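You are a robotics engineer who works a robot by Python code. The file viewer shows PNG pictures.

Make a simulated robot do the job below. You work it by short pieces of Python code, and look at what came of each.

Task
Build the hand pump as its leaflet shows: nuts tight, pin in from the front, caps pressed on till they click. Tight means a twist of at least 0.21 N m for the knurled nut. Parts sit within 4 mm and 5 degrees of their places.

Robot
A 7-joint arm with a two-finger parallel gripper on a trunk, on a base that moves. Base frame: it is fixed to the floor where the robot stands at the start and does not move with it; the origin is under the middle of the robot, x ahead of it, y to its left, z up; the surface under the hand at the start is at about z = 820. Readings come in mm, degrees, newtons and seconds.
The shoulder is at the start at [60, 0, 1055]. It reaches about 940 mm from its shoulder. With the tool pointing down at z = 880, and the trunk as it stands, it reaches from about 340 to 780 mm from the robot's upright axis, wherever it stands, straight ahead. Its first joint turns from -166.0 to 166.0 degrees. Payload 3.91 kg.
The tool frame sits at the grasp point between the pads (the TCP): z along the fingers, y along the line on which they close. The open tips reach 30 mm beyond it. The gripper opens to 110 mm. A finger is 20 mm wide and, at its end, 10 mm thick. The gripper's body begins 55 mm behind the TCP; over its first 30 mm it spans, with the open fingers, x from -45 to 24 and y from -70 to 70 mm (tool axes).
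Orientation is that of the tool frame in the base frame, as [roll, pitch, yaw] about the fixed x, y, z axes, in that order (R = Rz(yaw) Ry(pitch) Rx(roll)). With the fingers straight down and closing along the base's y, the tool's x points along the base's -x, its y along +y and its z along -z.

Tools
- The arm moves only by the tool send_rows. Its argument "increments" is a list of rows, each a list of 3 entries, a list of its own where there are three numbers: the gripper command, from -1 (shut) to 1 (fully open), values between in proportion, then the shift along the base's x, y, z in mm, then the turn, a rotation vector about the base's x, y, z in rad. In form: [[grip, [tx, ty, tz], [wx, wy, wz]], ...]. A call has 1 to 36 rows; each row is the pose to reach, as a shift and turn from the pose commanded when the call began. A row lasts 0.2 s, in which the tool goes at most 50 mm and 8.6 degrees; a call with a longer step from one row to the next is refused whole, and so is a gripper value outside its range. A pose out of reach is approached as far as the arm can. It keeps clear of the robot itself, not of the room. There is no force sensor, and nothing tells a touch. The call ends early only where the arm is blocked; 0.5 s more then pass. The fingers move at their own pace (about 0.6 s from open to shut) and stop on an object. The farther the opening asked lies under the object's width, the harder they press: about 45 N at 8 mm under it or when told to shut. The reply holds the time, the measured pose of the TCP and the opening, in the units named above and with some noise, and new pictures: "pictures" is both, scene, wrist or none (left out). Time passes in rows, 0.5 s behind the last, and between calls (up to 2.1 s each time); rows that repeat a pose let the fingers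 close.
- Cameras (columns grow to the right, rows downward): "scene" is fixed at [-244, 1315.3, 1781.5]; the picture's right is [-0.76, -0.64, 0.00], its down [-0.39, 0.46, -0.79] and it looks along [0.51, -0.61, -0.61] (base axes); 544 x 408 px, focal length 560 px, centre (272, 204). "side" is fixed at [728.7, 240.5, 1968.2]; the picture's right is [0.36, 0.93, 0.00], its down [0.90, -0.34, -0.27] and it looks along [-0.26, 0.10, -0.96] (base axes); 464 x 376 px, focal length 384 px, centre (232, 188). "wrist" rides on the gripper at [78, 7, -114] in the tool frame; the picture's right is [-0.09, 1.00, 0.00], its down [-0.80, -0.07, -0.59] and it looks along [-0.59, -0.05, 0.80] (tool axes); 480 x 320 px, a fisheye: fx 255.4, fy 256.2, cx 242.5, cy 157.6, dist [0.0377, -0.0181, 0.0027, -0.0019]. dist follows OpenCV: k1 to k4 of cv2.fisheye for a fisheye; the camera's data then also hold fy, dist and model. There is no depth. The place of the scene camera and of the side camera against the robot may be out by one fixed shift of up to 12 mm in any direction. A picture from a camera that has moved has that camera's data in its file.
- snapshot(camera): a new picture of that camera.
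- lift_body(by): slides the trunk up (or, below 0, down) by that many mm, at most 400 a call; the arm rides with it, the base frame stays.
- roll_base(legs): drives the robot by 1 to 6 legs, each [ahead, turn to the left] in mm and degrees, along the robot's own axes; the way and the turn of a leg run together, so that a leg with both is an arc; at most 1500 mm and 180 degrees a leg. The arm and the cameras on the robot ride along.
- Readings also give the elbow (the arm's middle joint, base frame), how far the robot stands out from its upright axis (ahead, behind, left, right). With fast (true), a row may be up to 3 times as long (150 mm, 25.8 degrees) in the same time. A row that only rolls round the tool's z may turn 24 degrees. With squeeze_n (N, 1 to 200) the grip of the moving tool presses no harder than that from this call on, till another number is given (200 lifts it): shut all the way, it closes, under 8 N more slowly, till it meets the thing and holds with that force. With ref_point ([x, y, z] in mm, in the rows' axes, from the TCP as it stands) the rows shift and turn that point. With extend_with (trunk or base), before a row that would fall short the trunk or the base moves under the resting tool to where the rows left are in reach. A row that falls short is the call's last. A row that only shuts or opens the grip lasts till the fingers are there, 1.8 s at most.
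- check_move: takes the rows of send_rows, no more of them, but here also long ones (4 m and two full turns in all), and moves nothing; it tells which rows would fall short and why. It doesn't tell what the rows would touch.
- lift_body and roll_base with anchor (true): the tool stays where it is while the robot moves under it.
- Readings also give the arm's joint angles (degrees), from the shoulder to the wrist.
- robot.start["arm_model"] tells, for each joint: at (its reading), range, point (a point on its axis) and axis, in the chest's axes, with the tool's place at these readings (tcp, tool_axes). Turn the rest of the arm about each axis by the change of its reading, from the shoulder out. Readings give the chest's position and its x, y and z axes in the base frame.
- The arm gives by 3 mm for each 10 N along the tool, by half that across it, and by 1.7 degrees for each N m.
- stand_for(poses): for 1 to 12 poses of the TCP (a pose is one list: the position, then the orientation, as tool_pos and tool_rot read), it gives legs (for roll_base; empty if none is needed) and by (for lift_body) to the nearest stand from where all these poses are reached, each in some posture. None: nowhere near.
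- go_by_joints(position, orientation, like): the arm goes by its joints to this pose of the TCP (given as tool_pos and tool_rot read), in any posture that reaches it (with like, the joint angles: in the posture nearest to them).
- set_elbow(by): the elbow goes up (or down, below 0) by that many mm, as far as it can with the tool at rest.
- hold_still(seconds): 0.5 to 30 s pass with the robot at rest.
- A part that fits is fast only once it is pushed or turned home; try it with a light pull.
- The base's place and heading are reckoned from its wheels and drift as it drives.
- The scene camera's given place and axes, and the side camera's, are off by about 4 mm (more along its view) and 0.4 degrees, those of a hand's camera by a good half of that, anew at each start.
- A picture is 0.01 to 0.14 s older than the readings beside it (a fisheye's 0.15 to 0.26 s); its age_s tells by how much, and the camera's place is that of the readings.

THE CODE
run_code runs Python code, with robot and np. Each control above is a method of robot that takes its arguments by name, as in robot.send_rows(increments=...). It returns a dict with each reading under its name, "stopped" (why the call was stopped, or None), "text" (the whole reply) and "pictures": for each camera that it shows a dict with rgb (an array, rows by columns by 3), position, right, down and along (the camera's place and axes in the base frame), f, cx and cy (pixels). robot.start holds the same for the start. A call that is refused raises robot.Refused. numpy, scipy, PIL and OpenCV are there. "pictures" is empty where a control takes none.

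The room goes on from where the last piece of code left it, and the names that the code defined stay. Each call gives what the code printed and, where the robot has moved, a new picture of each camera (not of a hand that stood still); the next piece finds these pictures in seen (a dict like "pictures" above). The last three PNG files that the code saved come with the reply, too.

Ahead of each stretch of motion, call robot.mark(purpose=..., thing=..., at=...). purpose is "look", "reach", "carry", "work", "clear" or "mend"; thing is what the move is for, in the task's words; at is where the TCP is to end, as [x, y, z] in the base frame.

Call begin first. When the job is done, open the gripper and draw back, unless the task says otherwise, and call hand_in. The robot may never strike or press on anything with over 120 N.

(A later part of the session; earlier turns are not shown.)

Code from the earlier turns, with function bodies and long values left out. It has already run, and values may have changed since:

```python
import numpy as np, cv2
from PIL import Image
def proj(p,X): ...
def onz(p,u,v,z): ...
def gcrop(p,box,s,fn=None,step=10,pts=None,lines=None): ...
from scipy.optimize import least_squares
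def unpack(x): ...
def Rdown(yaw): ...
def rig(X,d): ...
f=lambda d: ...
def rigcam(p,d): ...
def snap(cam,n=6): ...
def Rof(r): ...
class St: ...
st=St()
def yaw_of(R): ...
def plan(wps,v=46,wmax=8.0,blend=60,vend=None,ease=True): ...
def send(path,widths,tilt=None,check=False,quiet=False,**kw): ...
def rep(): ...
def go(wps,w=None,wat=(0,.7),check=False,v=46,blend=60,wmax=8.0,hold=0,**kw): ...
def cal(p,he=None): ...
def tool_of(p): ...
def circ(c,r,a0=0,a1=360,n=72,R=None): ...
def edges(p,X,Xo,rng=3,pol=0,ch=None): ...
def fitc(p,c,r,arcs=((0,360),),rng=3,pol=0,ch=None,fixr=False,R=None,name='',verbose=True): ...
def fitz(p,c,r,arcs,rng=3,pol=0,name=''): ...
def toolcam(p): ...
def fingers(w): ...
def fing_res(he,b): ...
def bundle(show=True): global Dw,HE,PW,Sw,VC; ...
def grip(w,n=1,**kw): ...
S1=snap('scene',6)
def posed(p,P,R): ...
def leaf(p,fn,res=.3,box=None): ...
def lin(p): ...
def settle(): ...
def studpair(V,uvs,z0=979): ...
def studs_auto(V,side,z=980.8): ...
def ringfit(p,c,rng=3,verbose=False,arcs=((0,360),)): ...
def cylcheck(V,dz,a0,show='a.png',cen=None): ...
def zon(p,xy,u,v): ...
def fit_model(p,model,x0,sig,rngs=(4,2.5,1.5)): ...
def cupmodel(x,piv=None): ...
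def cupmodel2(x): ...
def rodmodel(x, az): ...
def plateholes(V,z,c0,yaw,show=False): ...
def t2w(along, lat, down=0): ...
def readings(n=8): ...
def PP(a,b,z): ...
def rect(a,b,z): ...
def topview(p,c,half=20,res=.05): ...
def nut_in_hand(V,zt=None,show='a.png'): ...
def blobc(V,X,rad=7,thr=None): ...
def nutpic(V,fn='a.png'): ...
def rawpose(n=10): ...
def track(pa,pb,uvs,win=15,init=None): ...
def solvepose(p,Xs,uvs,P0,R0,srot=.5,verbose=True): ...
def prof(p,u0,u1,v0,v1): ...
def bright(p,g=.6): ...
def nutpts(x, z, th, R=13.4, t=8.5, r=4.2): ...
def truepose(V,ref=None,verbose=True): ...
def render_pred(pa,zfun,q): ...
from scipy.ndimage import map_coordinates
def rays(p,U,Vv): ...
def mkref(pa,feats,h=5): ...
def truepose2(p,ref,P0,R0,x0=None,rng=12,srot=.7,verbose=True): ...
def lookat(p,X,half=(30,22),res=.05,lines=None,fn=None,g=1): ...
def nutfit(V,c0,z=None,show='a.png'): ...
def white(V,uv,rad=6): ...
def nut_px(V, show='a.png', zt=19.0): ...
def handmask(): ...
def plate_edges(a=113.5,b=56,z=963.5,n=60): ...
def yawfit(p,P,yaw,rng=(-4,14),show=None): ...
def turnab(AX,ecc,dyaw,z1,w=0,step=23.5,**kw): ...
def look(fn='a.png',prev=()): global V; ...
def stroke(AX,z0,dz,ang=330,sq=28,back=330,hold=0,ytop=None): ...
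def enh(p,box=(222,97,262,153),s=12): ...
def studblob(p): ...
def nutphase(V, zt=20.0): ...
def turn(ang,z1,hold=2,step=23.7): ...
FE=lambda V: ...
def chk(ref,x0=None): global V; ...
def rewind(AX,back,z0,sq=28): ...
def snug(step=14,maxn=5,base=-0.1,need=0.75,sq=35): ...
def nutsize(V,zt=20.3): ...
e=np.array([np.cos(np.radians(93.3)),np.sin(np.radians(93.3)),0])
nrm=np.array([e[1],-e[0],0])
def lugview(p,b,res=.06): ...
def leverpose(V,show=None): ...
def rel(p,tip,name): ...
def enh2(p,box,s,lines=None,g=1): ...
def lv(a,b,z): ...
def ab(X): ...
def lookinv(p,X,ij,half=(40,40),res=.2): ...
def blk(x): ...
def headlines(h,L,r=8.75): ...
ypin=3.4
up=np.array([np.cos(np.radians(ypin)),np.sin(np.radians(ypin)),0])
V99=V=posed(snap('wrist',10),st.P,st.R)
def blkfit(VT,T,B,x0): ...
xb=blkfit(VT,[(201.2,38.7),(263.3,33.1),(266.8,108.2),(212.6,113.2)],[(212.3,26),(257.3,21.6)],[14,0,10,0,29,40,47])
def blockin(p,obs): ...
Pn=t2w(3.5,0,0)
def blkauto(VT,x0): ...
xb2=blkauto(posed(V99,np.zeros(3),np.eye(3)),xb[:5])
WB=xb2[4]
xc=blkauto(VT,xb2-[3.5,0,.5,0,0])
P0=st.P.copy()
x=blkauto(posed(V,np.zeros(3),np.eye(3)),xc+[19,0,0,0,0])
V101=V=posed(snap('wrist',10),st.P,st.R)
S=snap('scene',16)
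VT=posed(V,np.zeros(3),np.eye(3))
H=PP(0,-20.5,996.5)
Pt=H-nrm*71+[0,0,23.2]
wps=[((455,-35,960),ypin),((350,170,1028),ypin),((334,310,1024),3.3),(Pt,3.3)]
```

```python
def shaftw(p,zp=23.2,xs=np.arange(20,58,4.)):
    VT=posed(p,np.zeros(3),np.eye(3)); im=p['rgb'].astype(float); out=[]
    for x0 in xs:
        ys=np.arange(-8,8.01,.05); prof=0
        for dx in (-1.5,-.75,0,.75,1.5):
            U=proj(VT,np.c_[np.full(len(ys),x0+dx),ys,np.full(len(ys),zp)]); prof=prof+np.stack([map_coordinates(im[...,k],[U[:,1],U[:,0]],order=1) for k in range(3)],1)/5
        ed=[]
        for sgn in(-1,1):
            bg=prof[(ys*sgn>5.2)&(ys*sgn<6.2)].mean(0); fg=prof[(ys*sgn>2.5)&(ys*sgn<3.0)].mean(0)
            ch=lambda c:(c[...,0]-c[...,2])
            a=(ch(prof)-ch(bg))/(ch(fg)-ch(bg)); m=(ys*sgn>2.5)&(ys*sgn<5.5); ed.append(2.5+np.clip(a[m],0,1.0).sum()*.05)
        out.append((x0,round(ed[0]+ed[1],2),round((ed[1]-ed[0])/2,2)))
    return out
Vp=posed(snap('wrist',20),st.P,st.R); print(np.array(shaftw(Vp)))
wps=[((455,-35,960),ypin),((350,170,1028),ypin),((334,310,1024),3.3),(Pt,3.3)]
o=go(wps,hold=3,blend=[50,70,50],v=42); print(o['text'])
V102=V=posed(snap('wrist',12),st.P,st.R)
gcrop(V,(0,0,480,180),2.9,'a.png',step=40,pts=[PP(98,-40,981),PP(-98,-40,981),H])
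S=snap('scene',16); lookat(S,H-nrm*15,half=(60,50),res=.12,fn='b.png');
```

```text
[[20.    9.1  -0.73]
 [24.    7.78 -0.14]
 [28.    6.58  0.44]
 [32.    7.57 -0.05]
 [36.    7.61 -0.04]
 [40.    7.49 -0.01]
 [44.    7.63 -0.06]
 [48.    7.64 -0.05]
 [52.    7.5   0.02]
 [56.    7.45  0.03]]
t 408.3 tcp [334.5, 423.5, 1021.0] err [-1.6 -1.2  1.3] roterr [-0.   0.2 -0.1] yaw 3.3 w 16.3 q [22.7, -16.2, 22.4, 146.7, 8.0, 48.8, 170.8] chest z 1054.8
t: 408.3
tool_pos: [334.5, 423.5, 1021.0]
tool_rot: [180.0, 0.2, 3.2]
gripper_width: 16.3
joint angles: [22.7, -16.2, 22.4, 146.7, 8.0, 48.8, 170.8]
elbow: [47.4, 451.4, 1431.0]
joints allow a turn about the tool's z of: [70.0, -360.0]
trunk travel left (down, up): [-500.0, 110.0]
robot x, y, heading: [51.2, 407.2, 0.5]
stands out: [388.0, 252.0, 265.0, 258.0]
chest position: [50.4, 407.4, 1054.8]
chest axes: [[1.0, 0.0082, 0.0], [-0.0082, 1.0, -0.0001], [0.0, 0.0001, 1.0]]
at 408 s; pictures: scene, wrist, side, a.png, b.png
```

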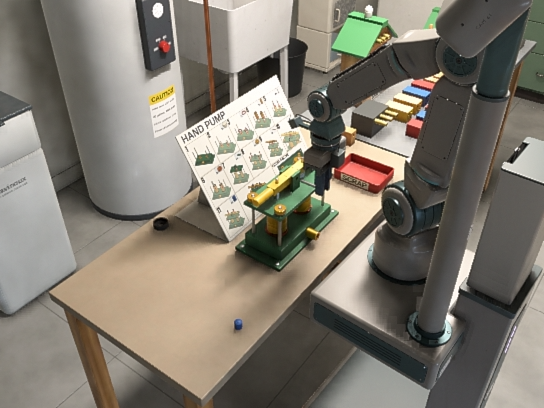

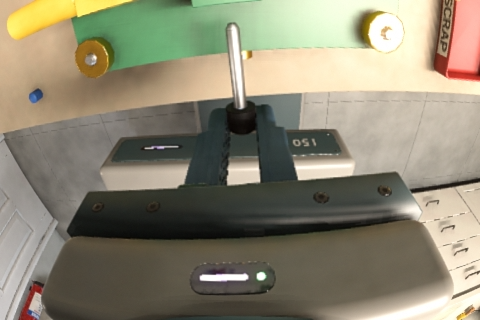

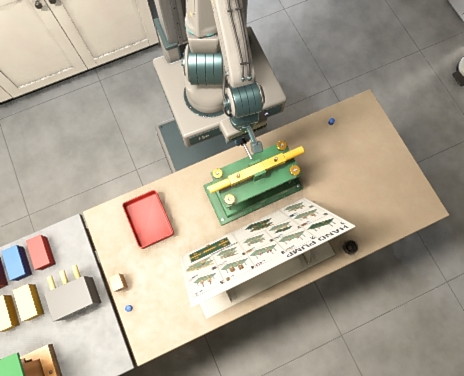

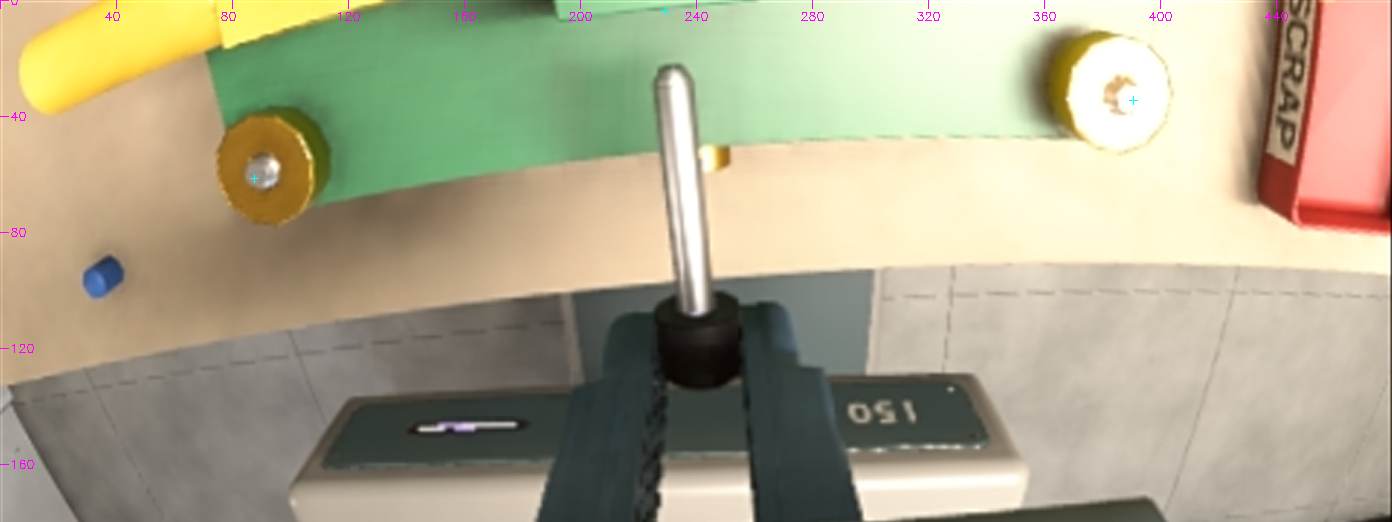

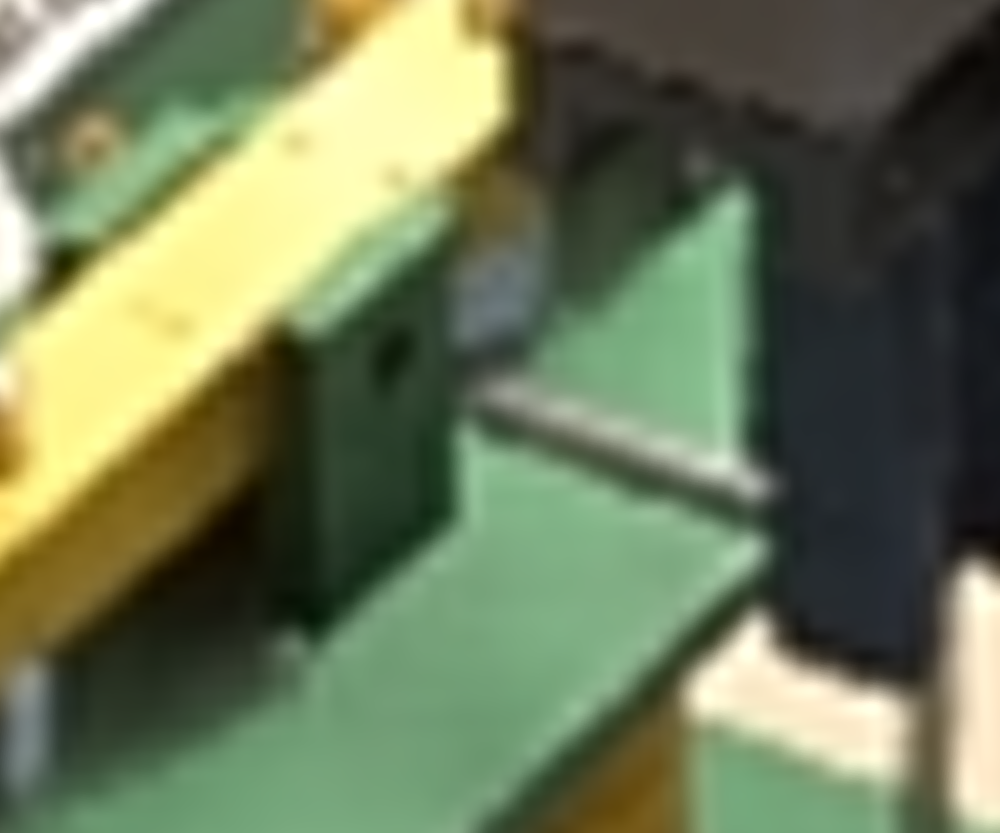

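```python
VT=posed(V,np.zeros(3),np.eye(3))
def nuttop(VT,uv,z):
    return fitc(VT,onz(VT,*uv,z),13.65,fixr=True,rng=3,verbose=False)[0]
a=gcrop(V,(70,35,120,85),12,None,step=5); b=gcrop(V,(360,8,410,58),12,None,step=5)
c=gcrop(V,(180,0,280,35),12,None,step=5)
Image.fromarray(np.vstack([np.hstack([a,b]),c])).save('a.png')
for z in (42,43,44,45,46):
    A=nuttop(VT,(91.5,58),z); B=nuttop(VT,(386,32.5),z); print(z,A.round(2),B.round(2),np.linalg.norm(A-B).round(2),'mid',((A+B)/2).round(2),'yaw',np.degrees(np.arctan2((B-A)[0],(B-A)[1])).round(2))
```

```text
42 [ 52.11 -96.93  42.  ] [52.81 96.3  42.  ] 193.24 mid [52.46 -0.32 42.  ] yaw 0.21
43 [ 51.92 -97.56  43.  ] [52.5  96.88 43.  ] 194.43 mid [52.21 -0.34 43.  ] yaw 0.17
44 [ 51.75 -98.18  44.  ] [52.28 97.53 44.  ] 195.7 mid [52.02 -0.33 44.  ] yaw 0.16
45 [ 51.64 -98.8   45.  ] [52.01 98.12 45.  ] 196.92 mid [51.82 -0.34 45.  ] yaw 0.11
46 [ 51.52 -99.42  46.  ] [51.68 98.68 46.  ] 198.1 mid [51.6  -0.37 46.  ] yaw 0.05
at 408 s; pictures: a.png
```

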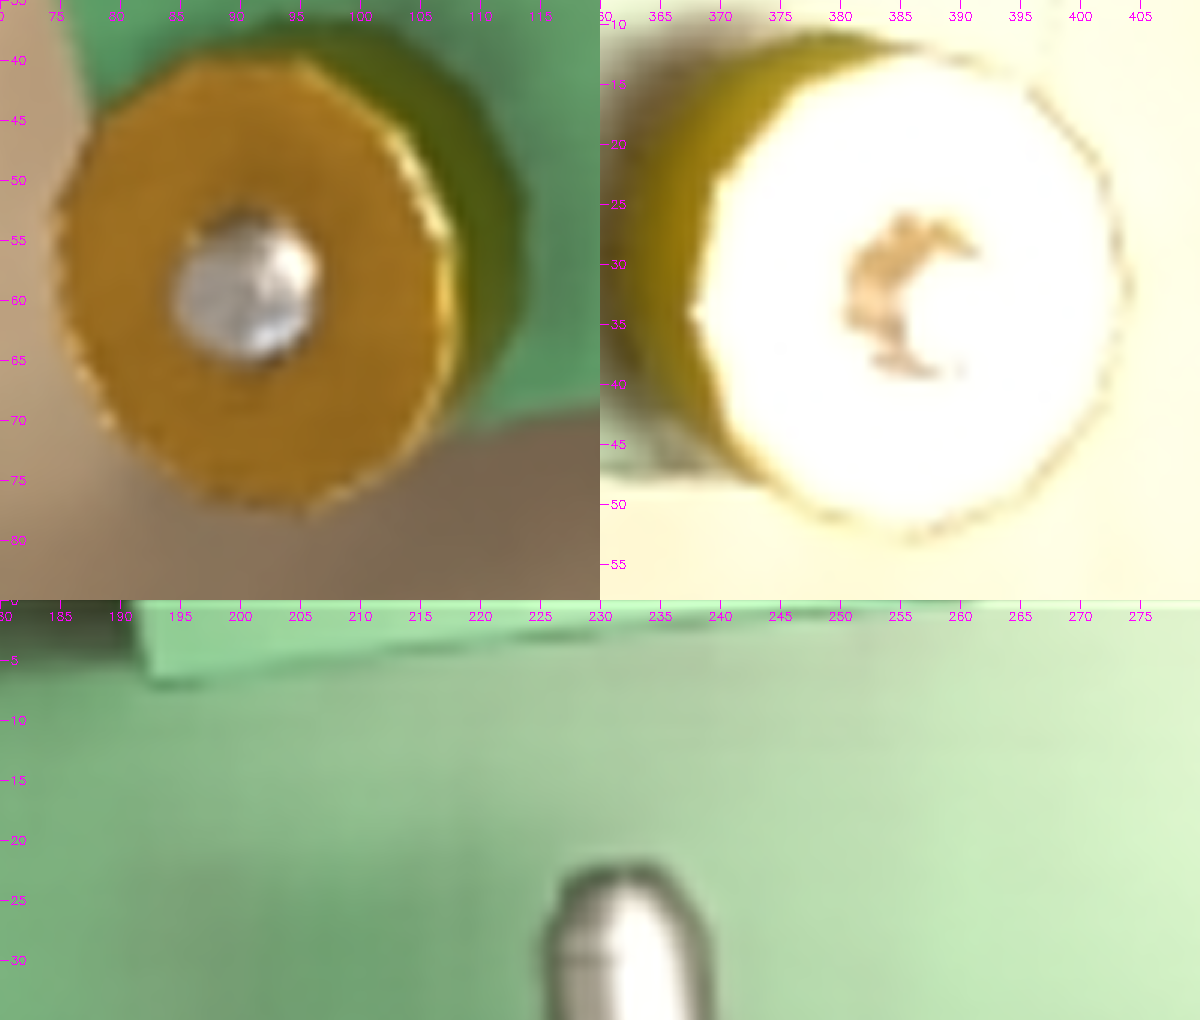

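```python
lc=onz(VT,192.5,7,11.25); print(lc.round(2))
lat=.5*(lc[1]+15.85)+.5*(-0.34); print(lat)
Pt=t2w(0,lat,0.5); face_x=lc[0]; print(Pt,face_x)
d0=face_x-61.0
o=send(np.array([[*(Pt+nrm*d),3.3] for d in (d0-5,d0-1,d0+2,d0+5,d0+5,d0+5)]),[0]*6)
V103=V=posed(snap('wrist',12),st.P,st.R)
def pinchk(V):
    VT=posed(V,np.zeros(3),np.eye(3)); exp=t2w(0,0,0)
    xn=52.0-(st.P-Pt)@nrm
    def two(z): return [fitc(VT,np.array([xn,s*98,z]),13.65,fixr=True,rng=6,verbose=False)[0] for s in(-1,1)]
    A,B=two(43.8); k=196/np.linalg.norm(A-B); cam=VT['position']; A,B=cam+(A-cam)*k,cam+(B-cam)*k
    print('nuts mid',((A+B)/2).round(2),'expected x',round(xn,2),'yaw',np.degrees(np.arctan2((B-A)[0],(B-A)[1])).round(2))
    gcrop(V,(170,0,310,150),7,'a.png',step=10)
    S=snap('scene',12); lookat(S,H-nrm*15,half=(60,50),res=.14,fn='b.png')
pinchk(V)
```

```text
[ 71.94 -16.42  11.25]
-0.45563598273048556
[ 336.03  425.19 1019.2 ] 71.93883597395511
t 409.6 tcp [345.7, 423.3, 1019.9] err [-6.2 -2.8  0.7] roterr [-0.1  0.7 -0.2] yaw 3.3 w 16.3 q [23.2, -13.2, 23.6, 144.8, 6.8, 48.4, 172.6] chest z 1054.5
nuts mid [40.43 -0.53 42.53] expected x 36.06 yaw 0.02
at 410 s; pictures: scene, wrist, side, a.png, b.png
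```

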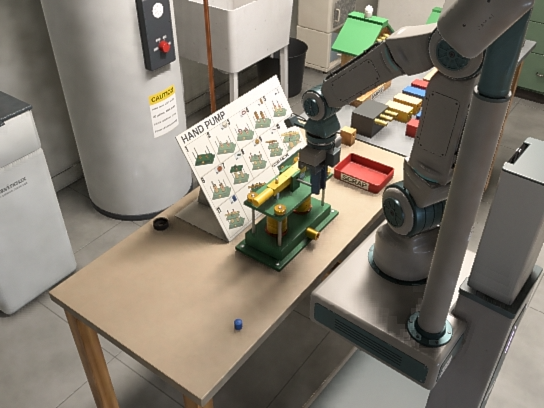

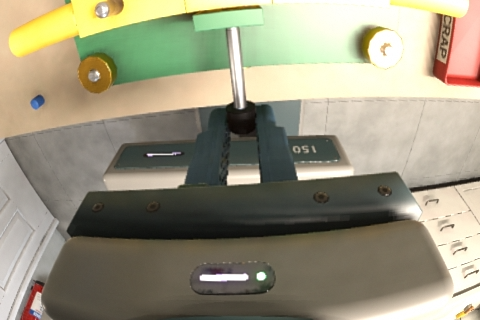

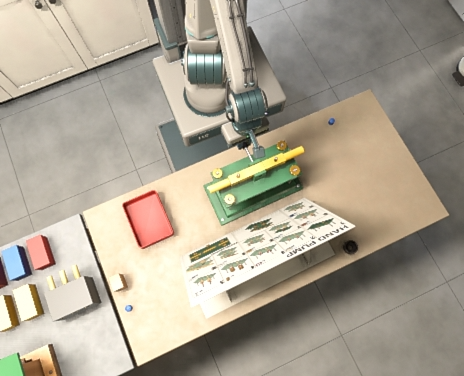

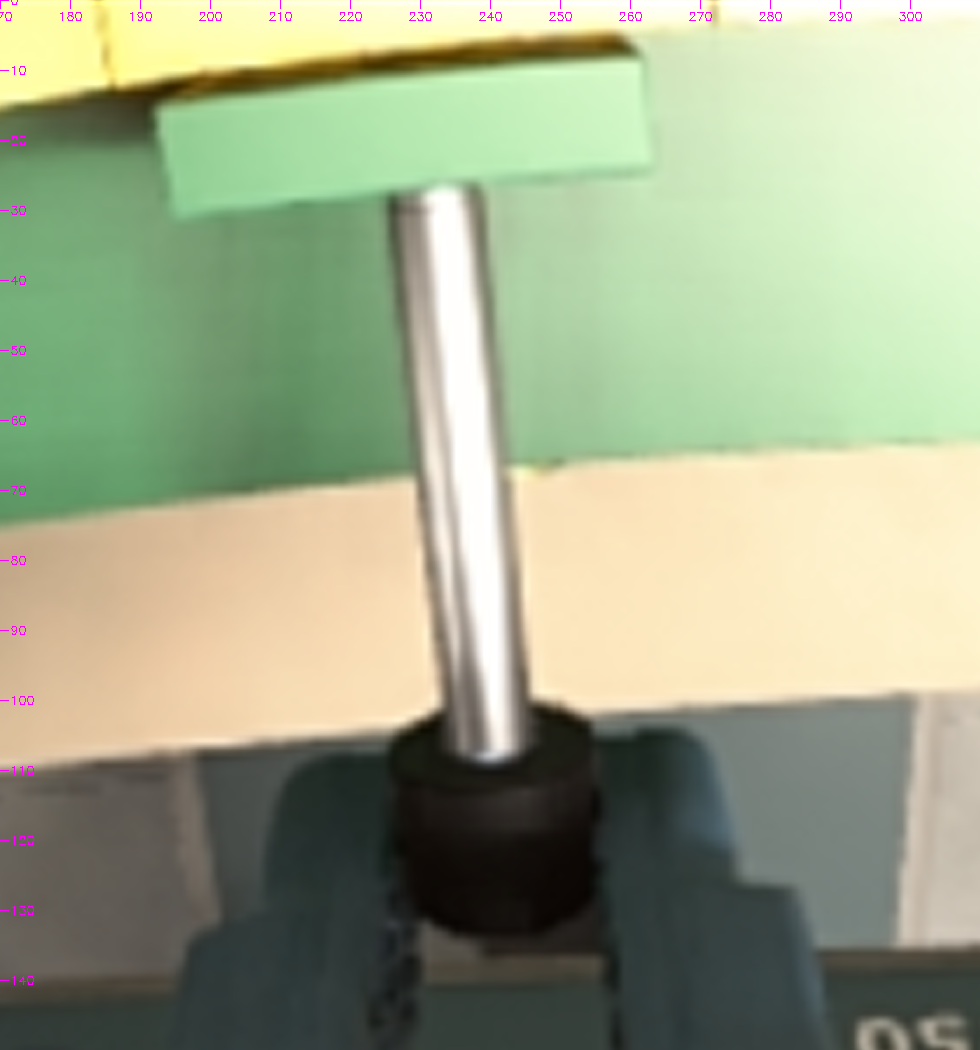

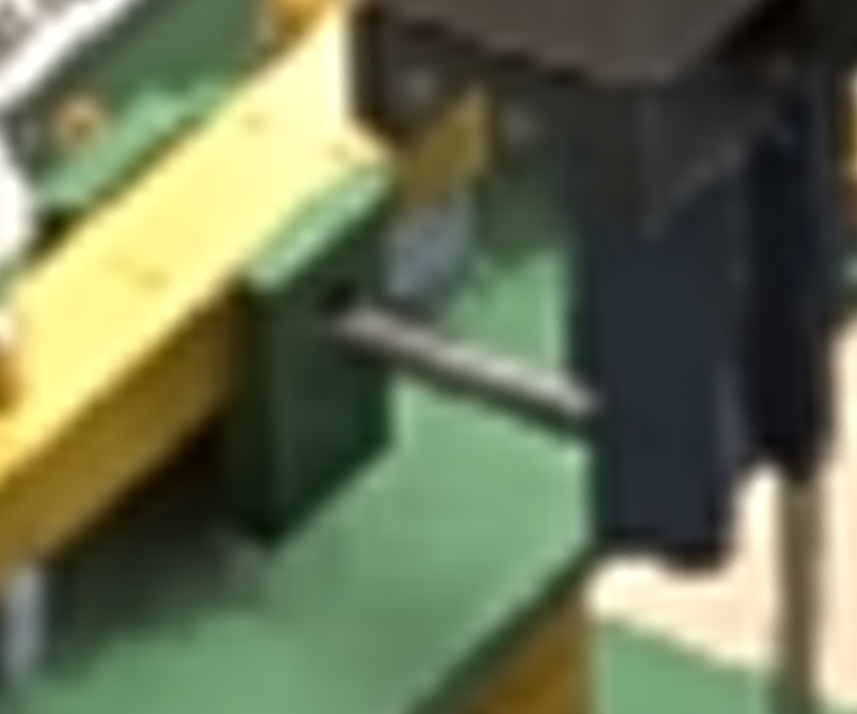

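```python
VT=posed(V,np.zeros(3),np.eye(3))
A=onz(VT,194.5,31,9.5); B=onz(VT,263,24.5,9.5); print(A.round(2),B.round(2),(A+B)/2,np.linalg.norm(A-B))
S=snap('scene',30)
im=lookat(S,H,half=(30,22),res=.06,g=.7); 
def gridim(im,step=100):
    im=im.copy()
    for k in range(0,im.shape[1],step): cv2.line(im,(k,0),(k,10),(255,0,255)); cv2.putText(im,str(k),(k-10,22),0,.4,(255,0,255))
    for k in range(0,im.shape[0],step): cv2.line(im,(0,k),(10,k),(255,0,255)); cv2.putText(im,str(k),(12,k+4),0,.4,(255,0,255))
    return im
im0=lookat(S1,H,half=(30,22),res=.06,g=.7) if False else None
Image.fromarray(gridim(im)).save('a.png')
d=H-S['position']; d/=np.linalg.norm(d); ex=np.cross(d,[0,0,1.]); ex/=np.linalg.norm(ex); ey=np.cross(d,ex)
print('px per mm: nrm',np.array([nrm@ex,nrm@ey])/.06,'e',np.array([e@ex,e@ey])/.06,'z',np.array([ex[2],ey[2]])/.06)
```

```text
[ 60.54 -16.81   9.5 ] [60.35 15.09  9.5 ] [60.45 -0.86  9.5 ] 31.89967199393001
px per mm: nrm [-13.99  -5.24] e [-9.05  8.1 ] z [  0.   -13.59]
at 410 s; pictures: a.png
```

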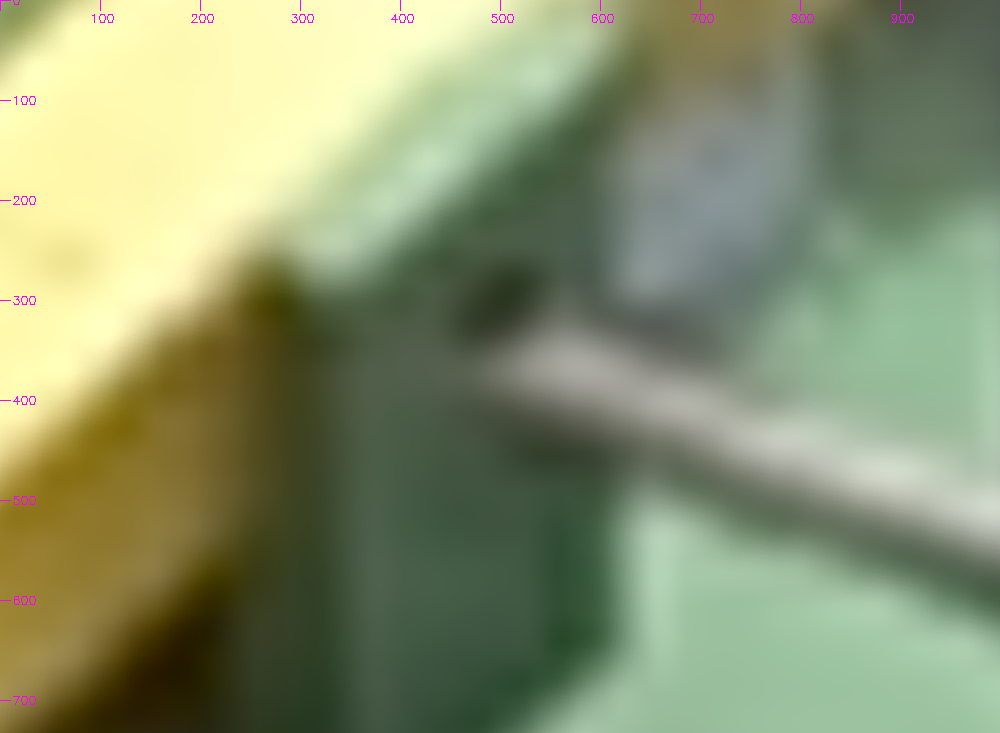

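```python
robot.mark(purpose='mend',thing='pin',at=[352,427,1021.3])
Pold=Pt.copy(); Pt=Pt+0.8*e+[0,0,2.1]
o=send(np.array([[*(Pold+nrm*(d0-.5)),3.3],[*(Pt+nrm*(d0-1.5)),3.3],[*(Pt+nrm*(d0-1)),3.3],[*(Pt+nrm*(d0+1.5)),3.3],[*(Pt+nrm*(d0+3.5)),3.3],[*(Pt+nrm*(d0+3.5)),3.3],[*(Pt+nrm*(d0+3.5)),3.3]]),[0]*7)
V104=V=posed(snap('wrist',12),st.P,st.R); pinchk(V)
```

```text
t 411.1 tcp [349.9, 425.3, 1022.2] err [-0.5 -1.5  0.9] roterr [-0.1 -0.  -0.2] yaw 3.3 w 16.3 q [23.1, -13.6, 23.5, 144.6, 7.1, 48.2, 172.3] chest z 1055.1
nuts mid [36.65  0.37 44.69] expected x 37.56 yaw 0.22
at 411 s; pictures: scene, wrist, side, a.png, b.png
```

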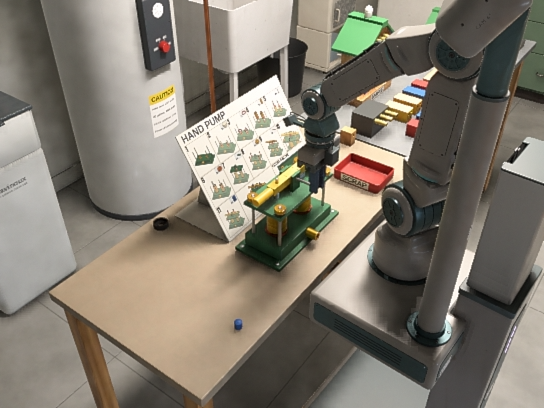

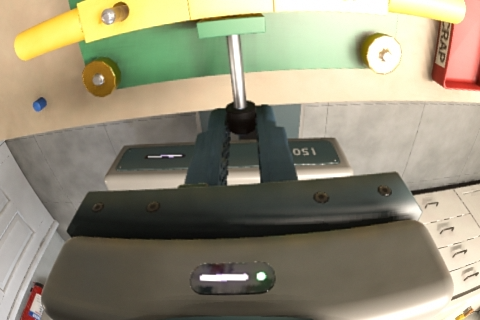

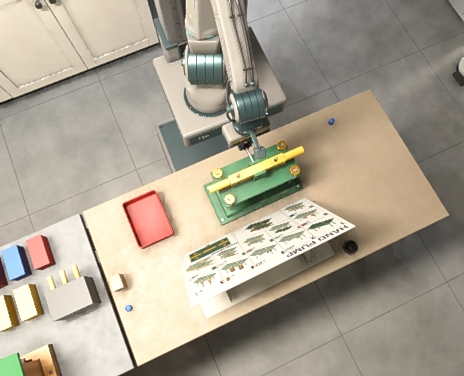

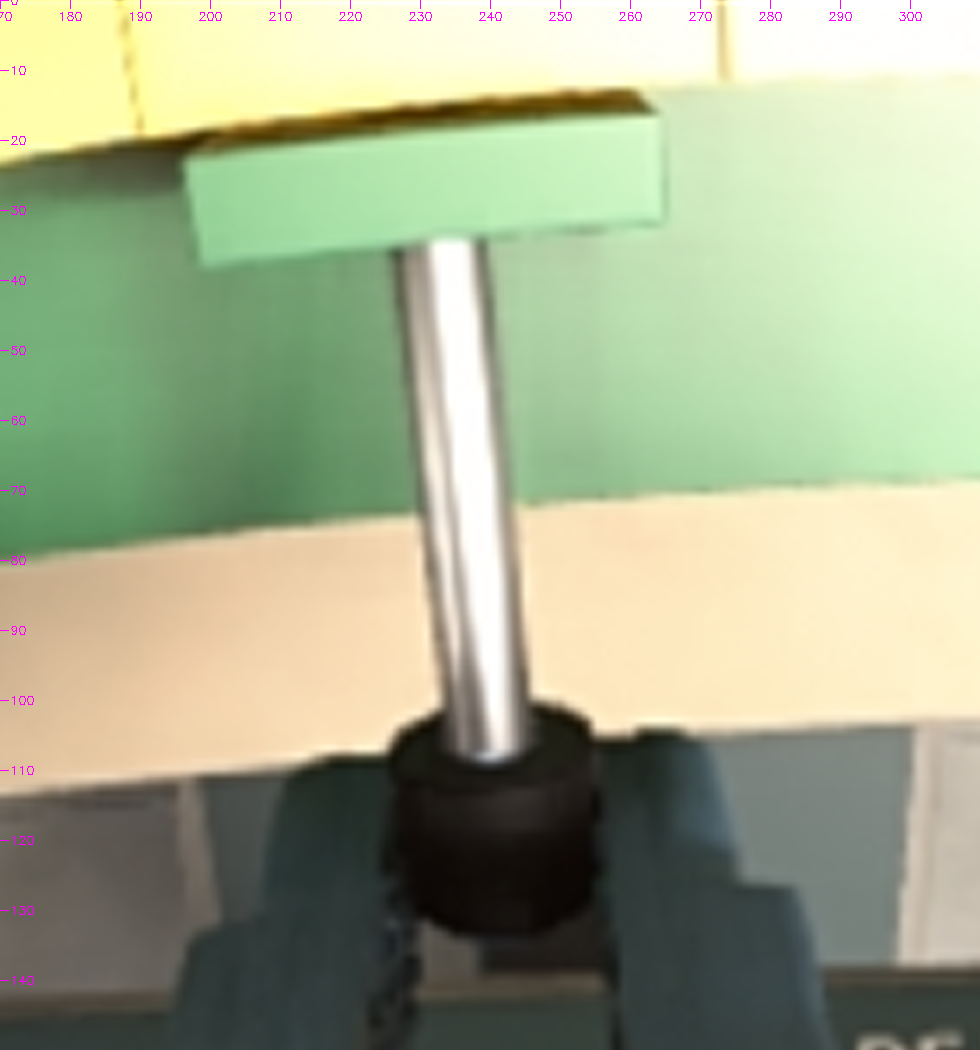

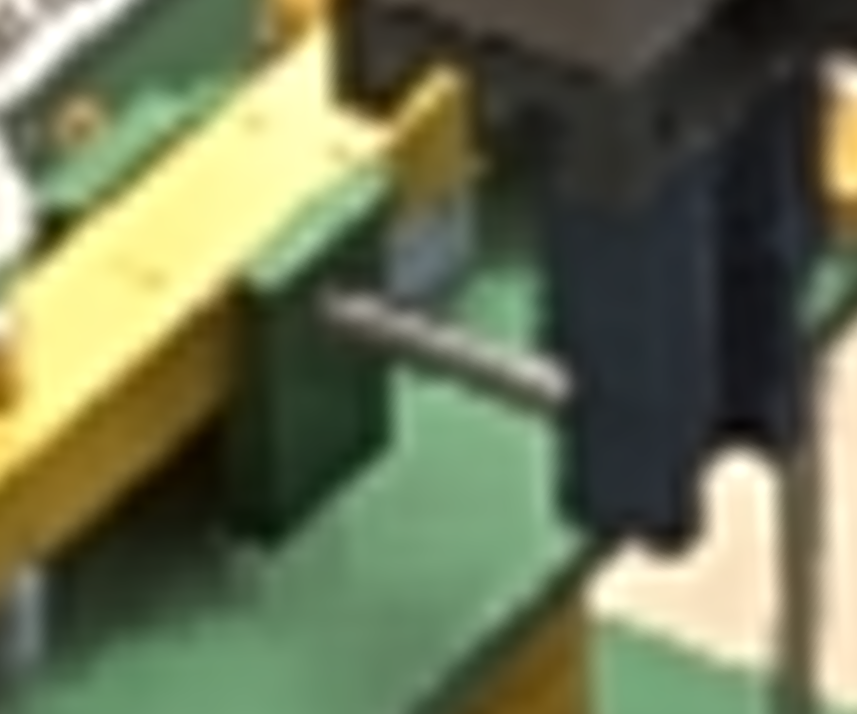

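```python
print(st.P, st.yaw, st.w)
V=snap('wrist',3)
pinchk(V)
```

```text
[ 350.39  426.82 1021.3 ] 3.3 0
nuts mid [36.66  0.35 44.71] expected x 37.56 yaw 0.22
at 411 s; pictures: a.png, b.png
```

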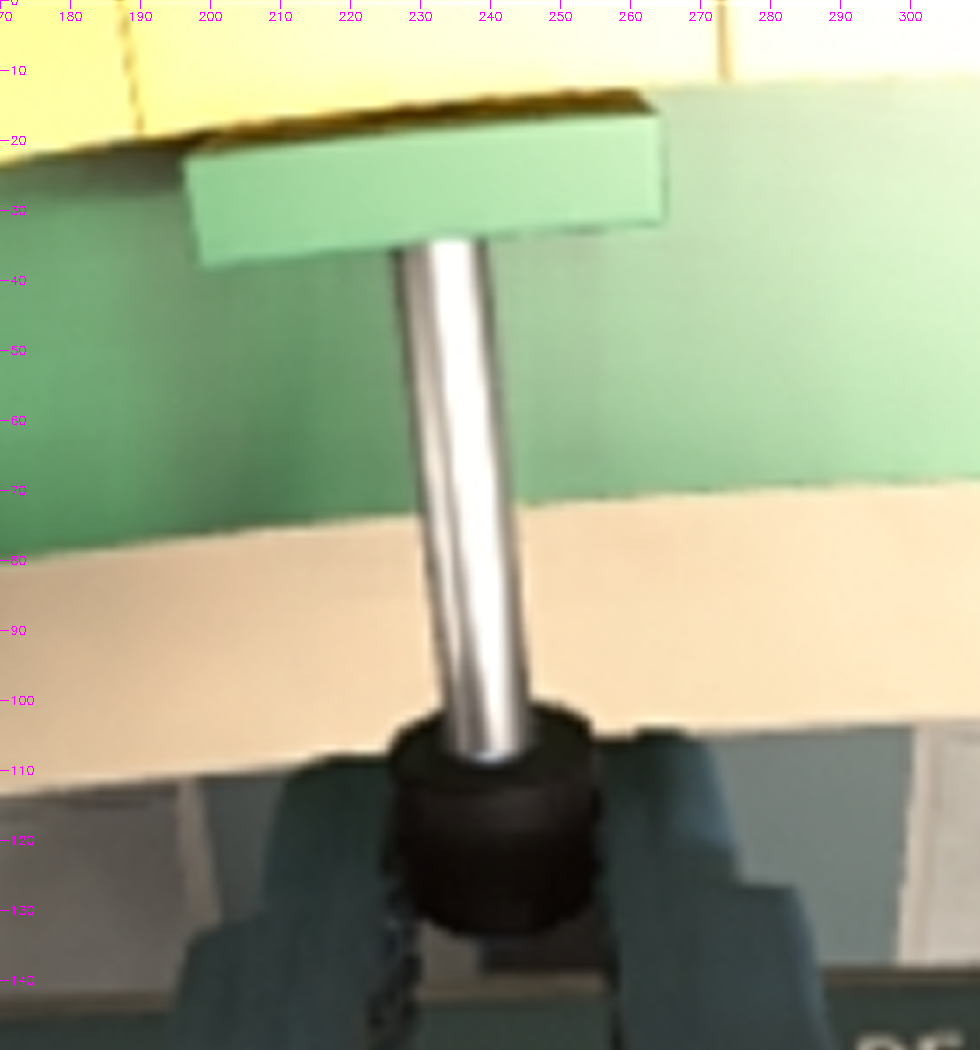

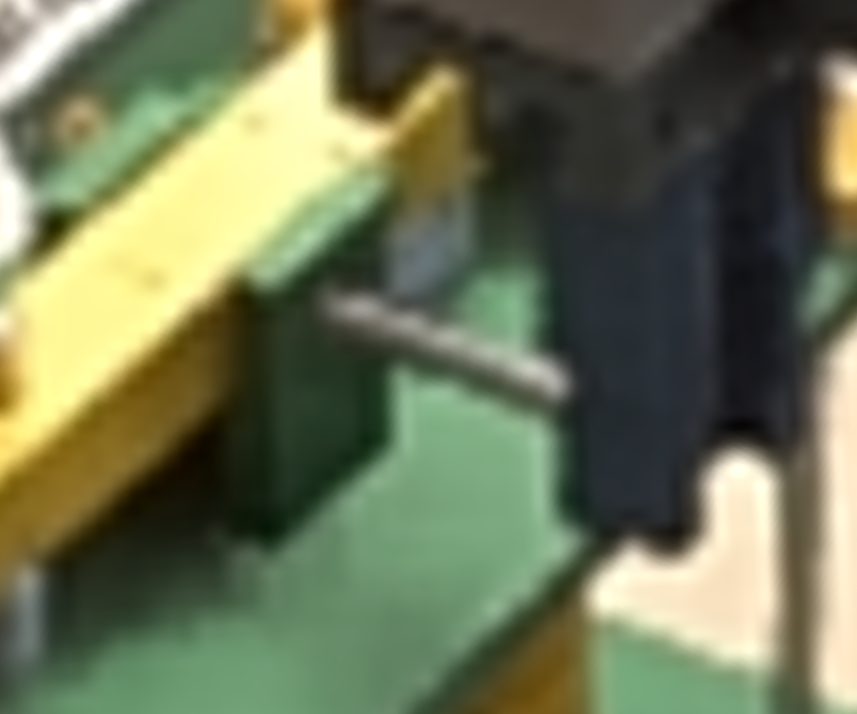

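```python
Pin_end=Pt+nrm*(d0+48)
robot.mark(purpose='work',thing='pin',at=[float(a) for a in Pin_end])
p0=st.P.copy()
path=np.array([np.r_[p0+nrm*s+[0,0,-0.3*s/10],3.3] for s in (3,6,8,10,10)])
o=send(path,[0]*len(path))
V=snap('wrist',3); pinchk(V)
```

```text
t 412.3 tcp [358.6, 424.4, 1022.3] err [-1.8 -3.   1.3] roterr [-0.1  0.1 -0.2] yaw 3.3 w 16.3 q [26.4, -12.2, 26.8, 143.1, 7.2, 48.0, 172.3] chest z 1055.3
nuts mid [27.59  0.07 45.13] expected x 27.56 yaw -0.12
at 412 s; pictures: scene, wrist, side, a.png, b.png
```

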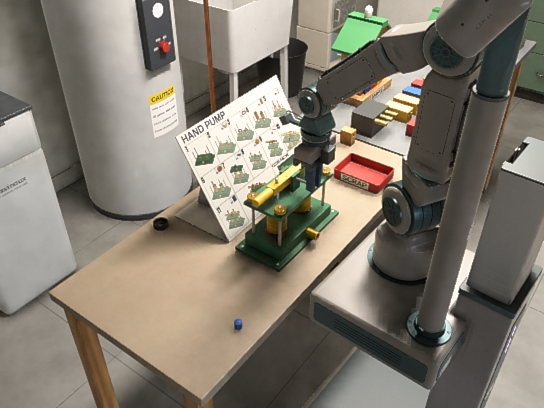

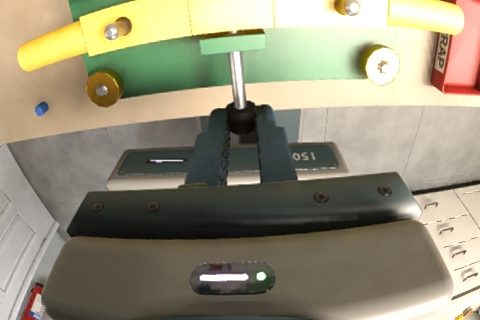

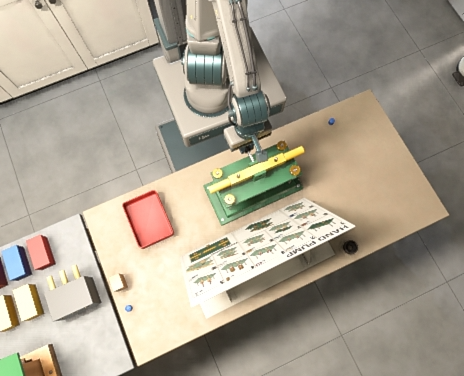

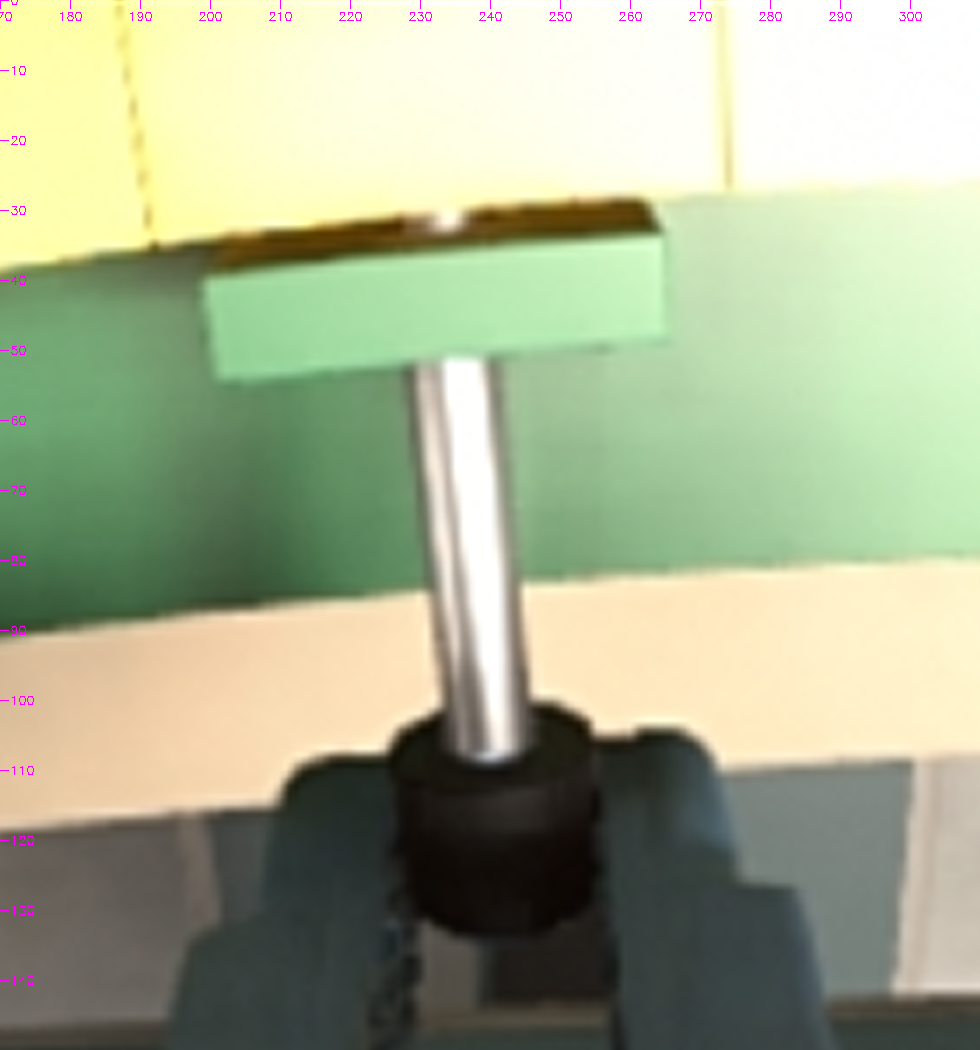

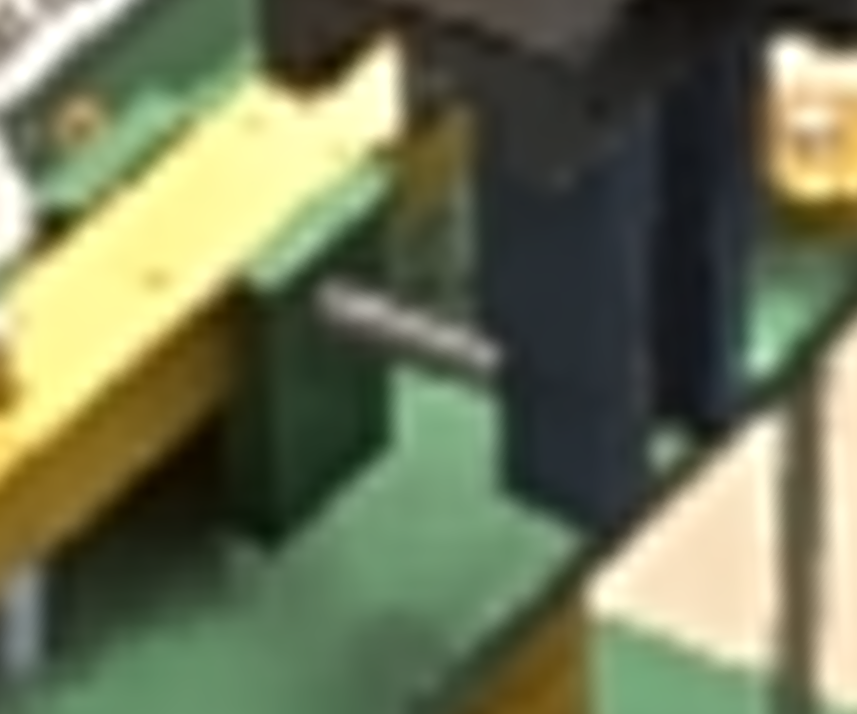

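```python
p0=st.P.copy()
path=np.array([np.r_[p0+nrm*s+[0,0,-0.3*s/22],3.3] for s in (3,7,12,17,20,22,22)])
o=send(path[:3],[0]*3,quiet=True)
err=np.array(o['tool_pos'])-st.P; print(err.round(1))
if err@nrm>-4:
    o=send(path[3:],[0]*4)
V=snap('wrist',3); pinchk(V)
```

```text
[-1.4 -1.6  0.6]
t 414.3 tcp [380.7, 427.0, 1022.7] err [-1.6 -1.7  2. ] roterr [-0.1 -0.  -0.2] yaw 3.3 w 16.3 q [36.9, -9.3, 37.2, 140.1, 7.5, 47.6, 172.1] chest z 1055.3
nuts mid [ 5.61  0.41 44.4 ] expected x 5.56 yaw -0.11
at 414 s; pictures: scene, wrist, side, a.png, b.png
```

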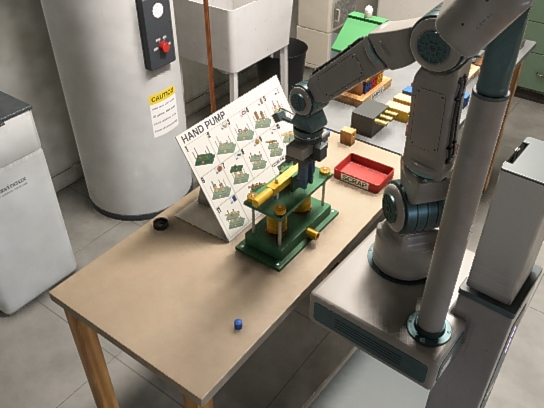

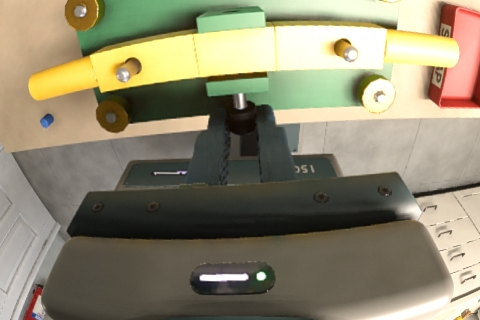

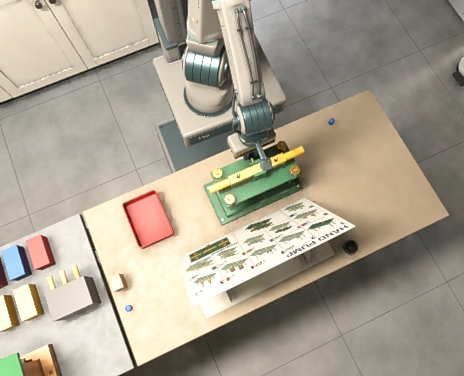

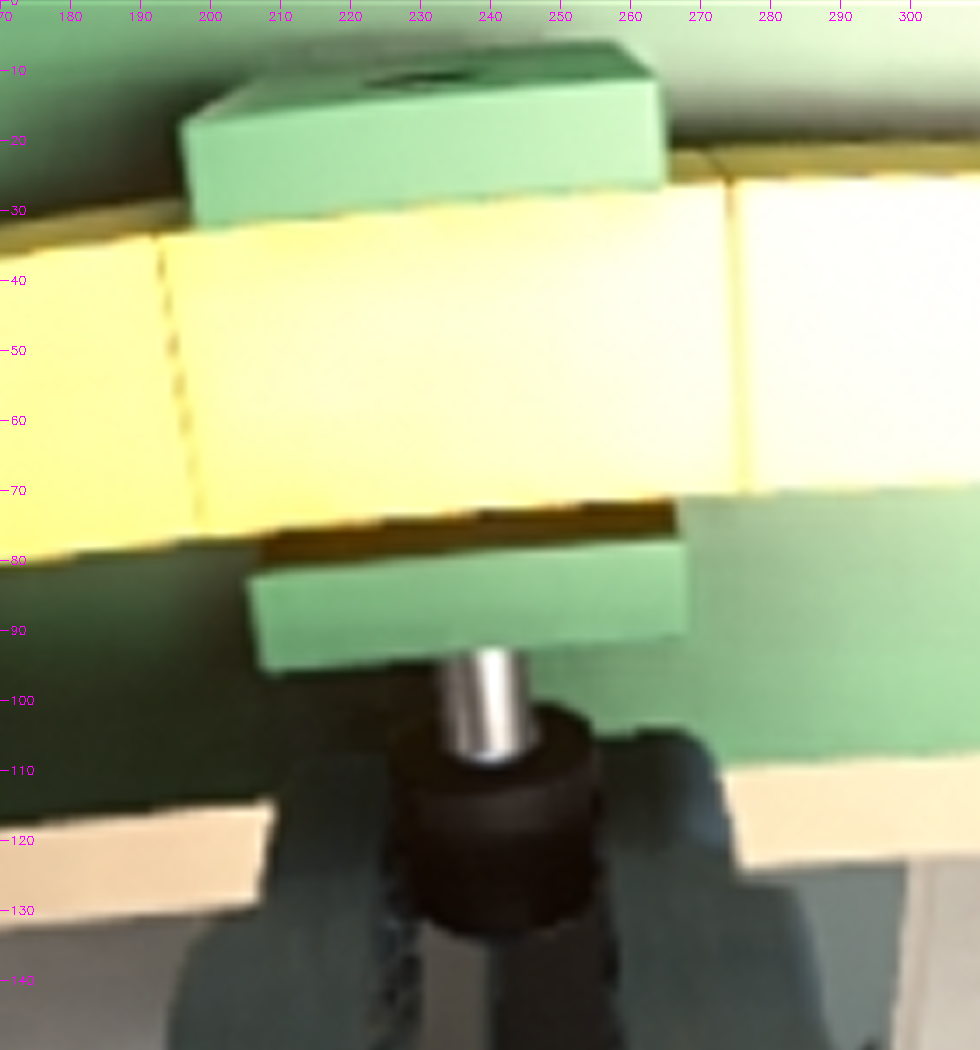

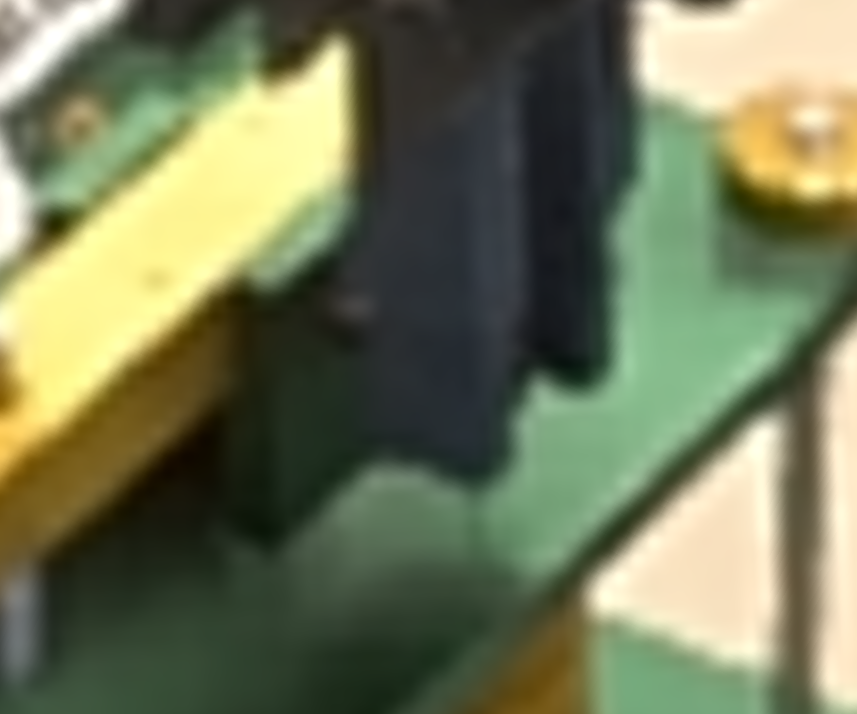

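```python
p0=st.P.copy()
path=np.array([np.r_[p0+nrm*s,3.3] for s in (4,8,11,13,13)])
o=send(path,[0]*5)
V=snap('wrist',3); pinchk(V)
```

```text
t 415.5 tcp [394.1, 428.9, 1021.6] err [-1.2 -0.5  0.9] roterr [-0.1  0.1 -0.3] yaw 3.3 w 16.3 q [44.0, -7.8, 44.6, 138.1, 7.2, 47.8, 172.8] chest z 1055.5
nuts mid [-7.11  0.52 44.29] expected x -7.44 yaw 0.01
at 416 s; pictures: scene, wrist, side, a.png, b.png
```

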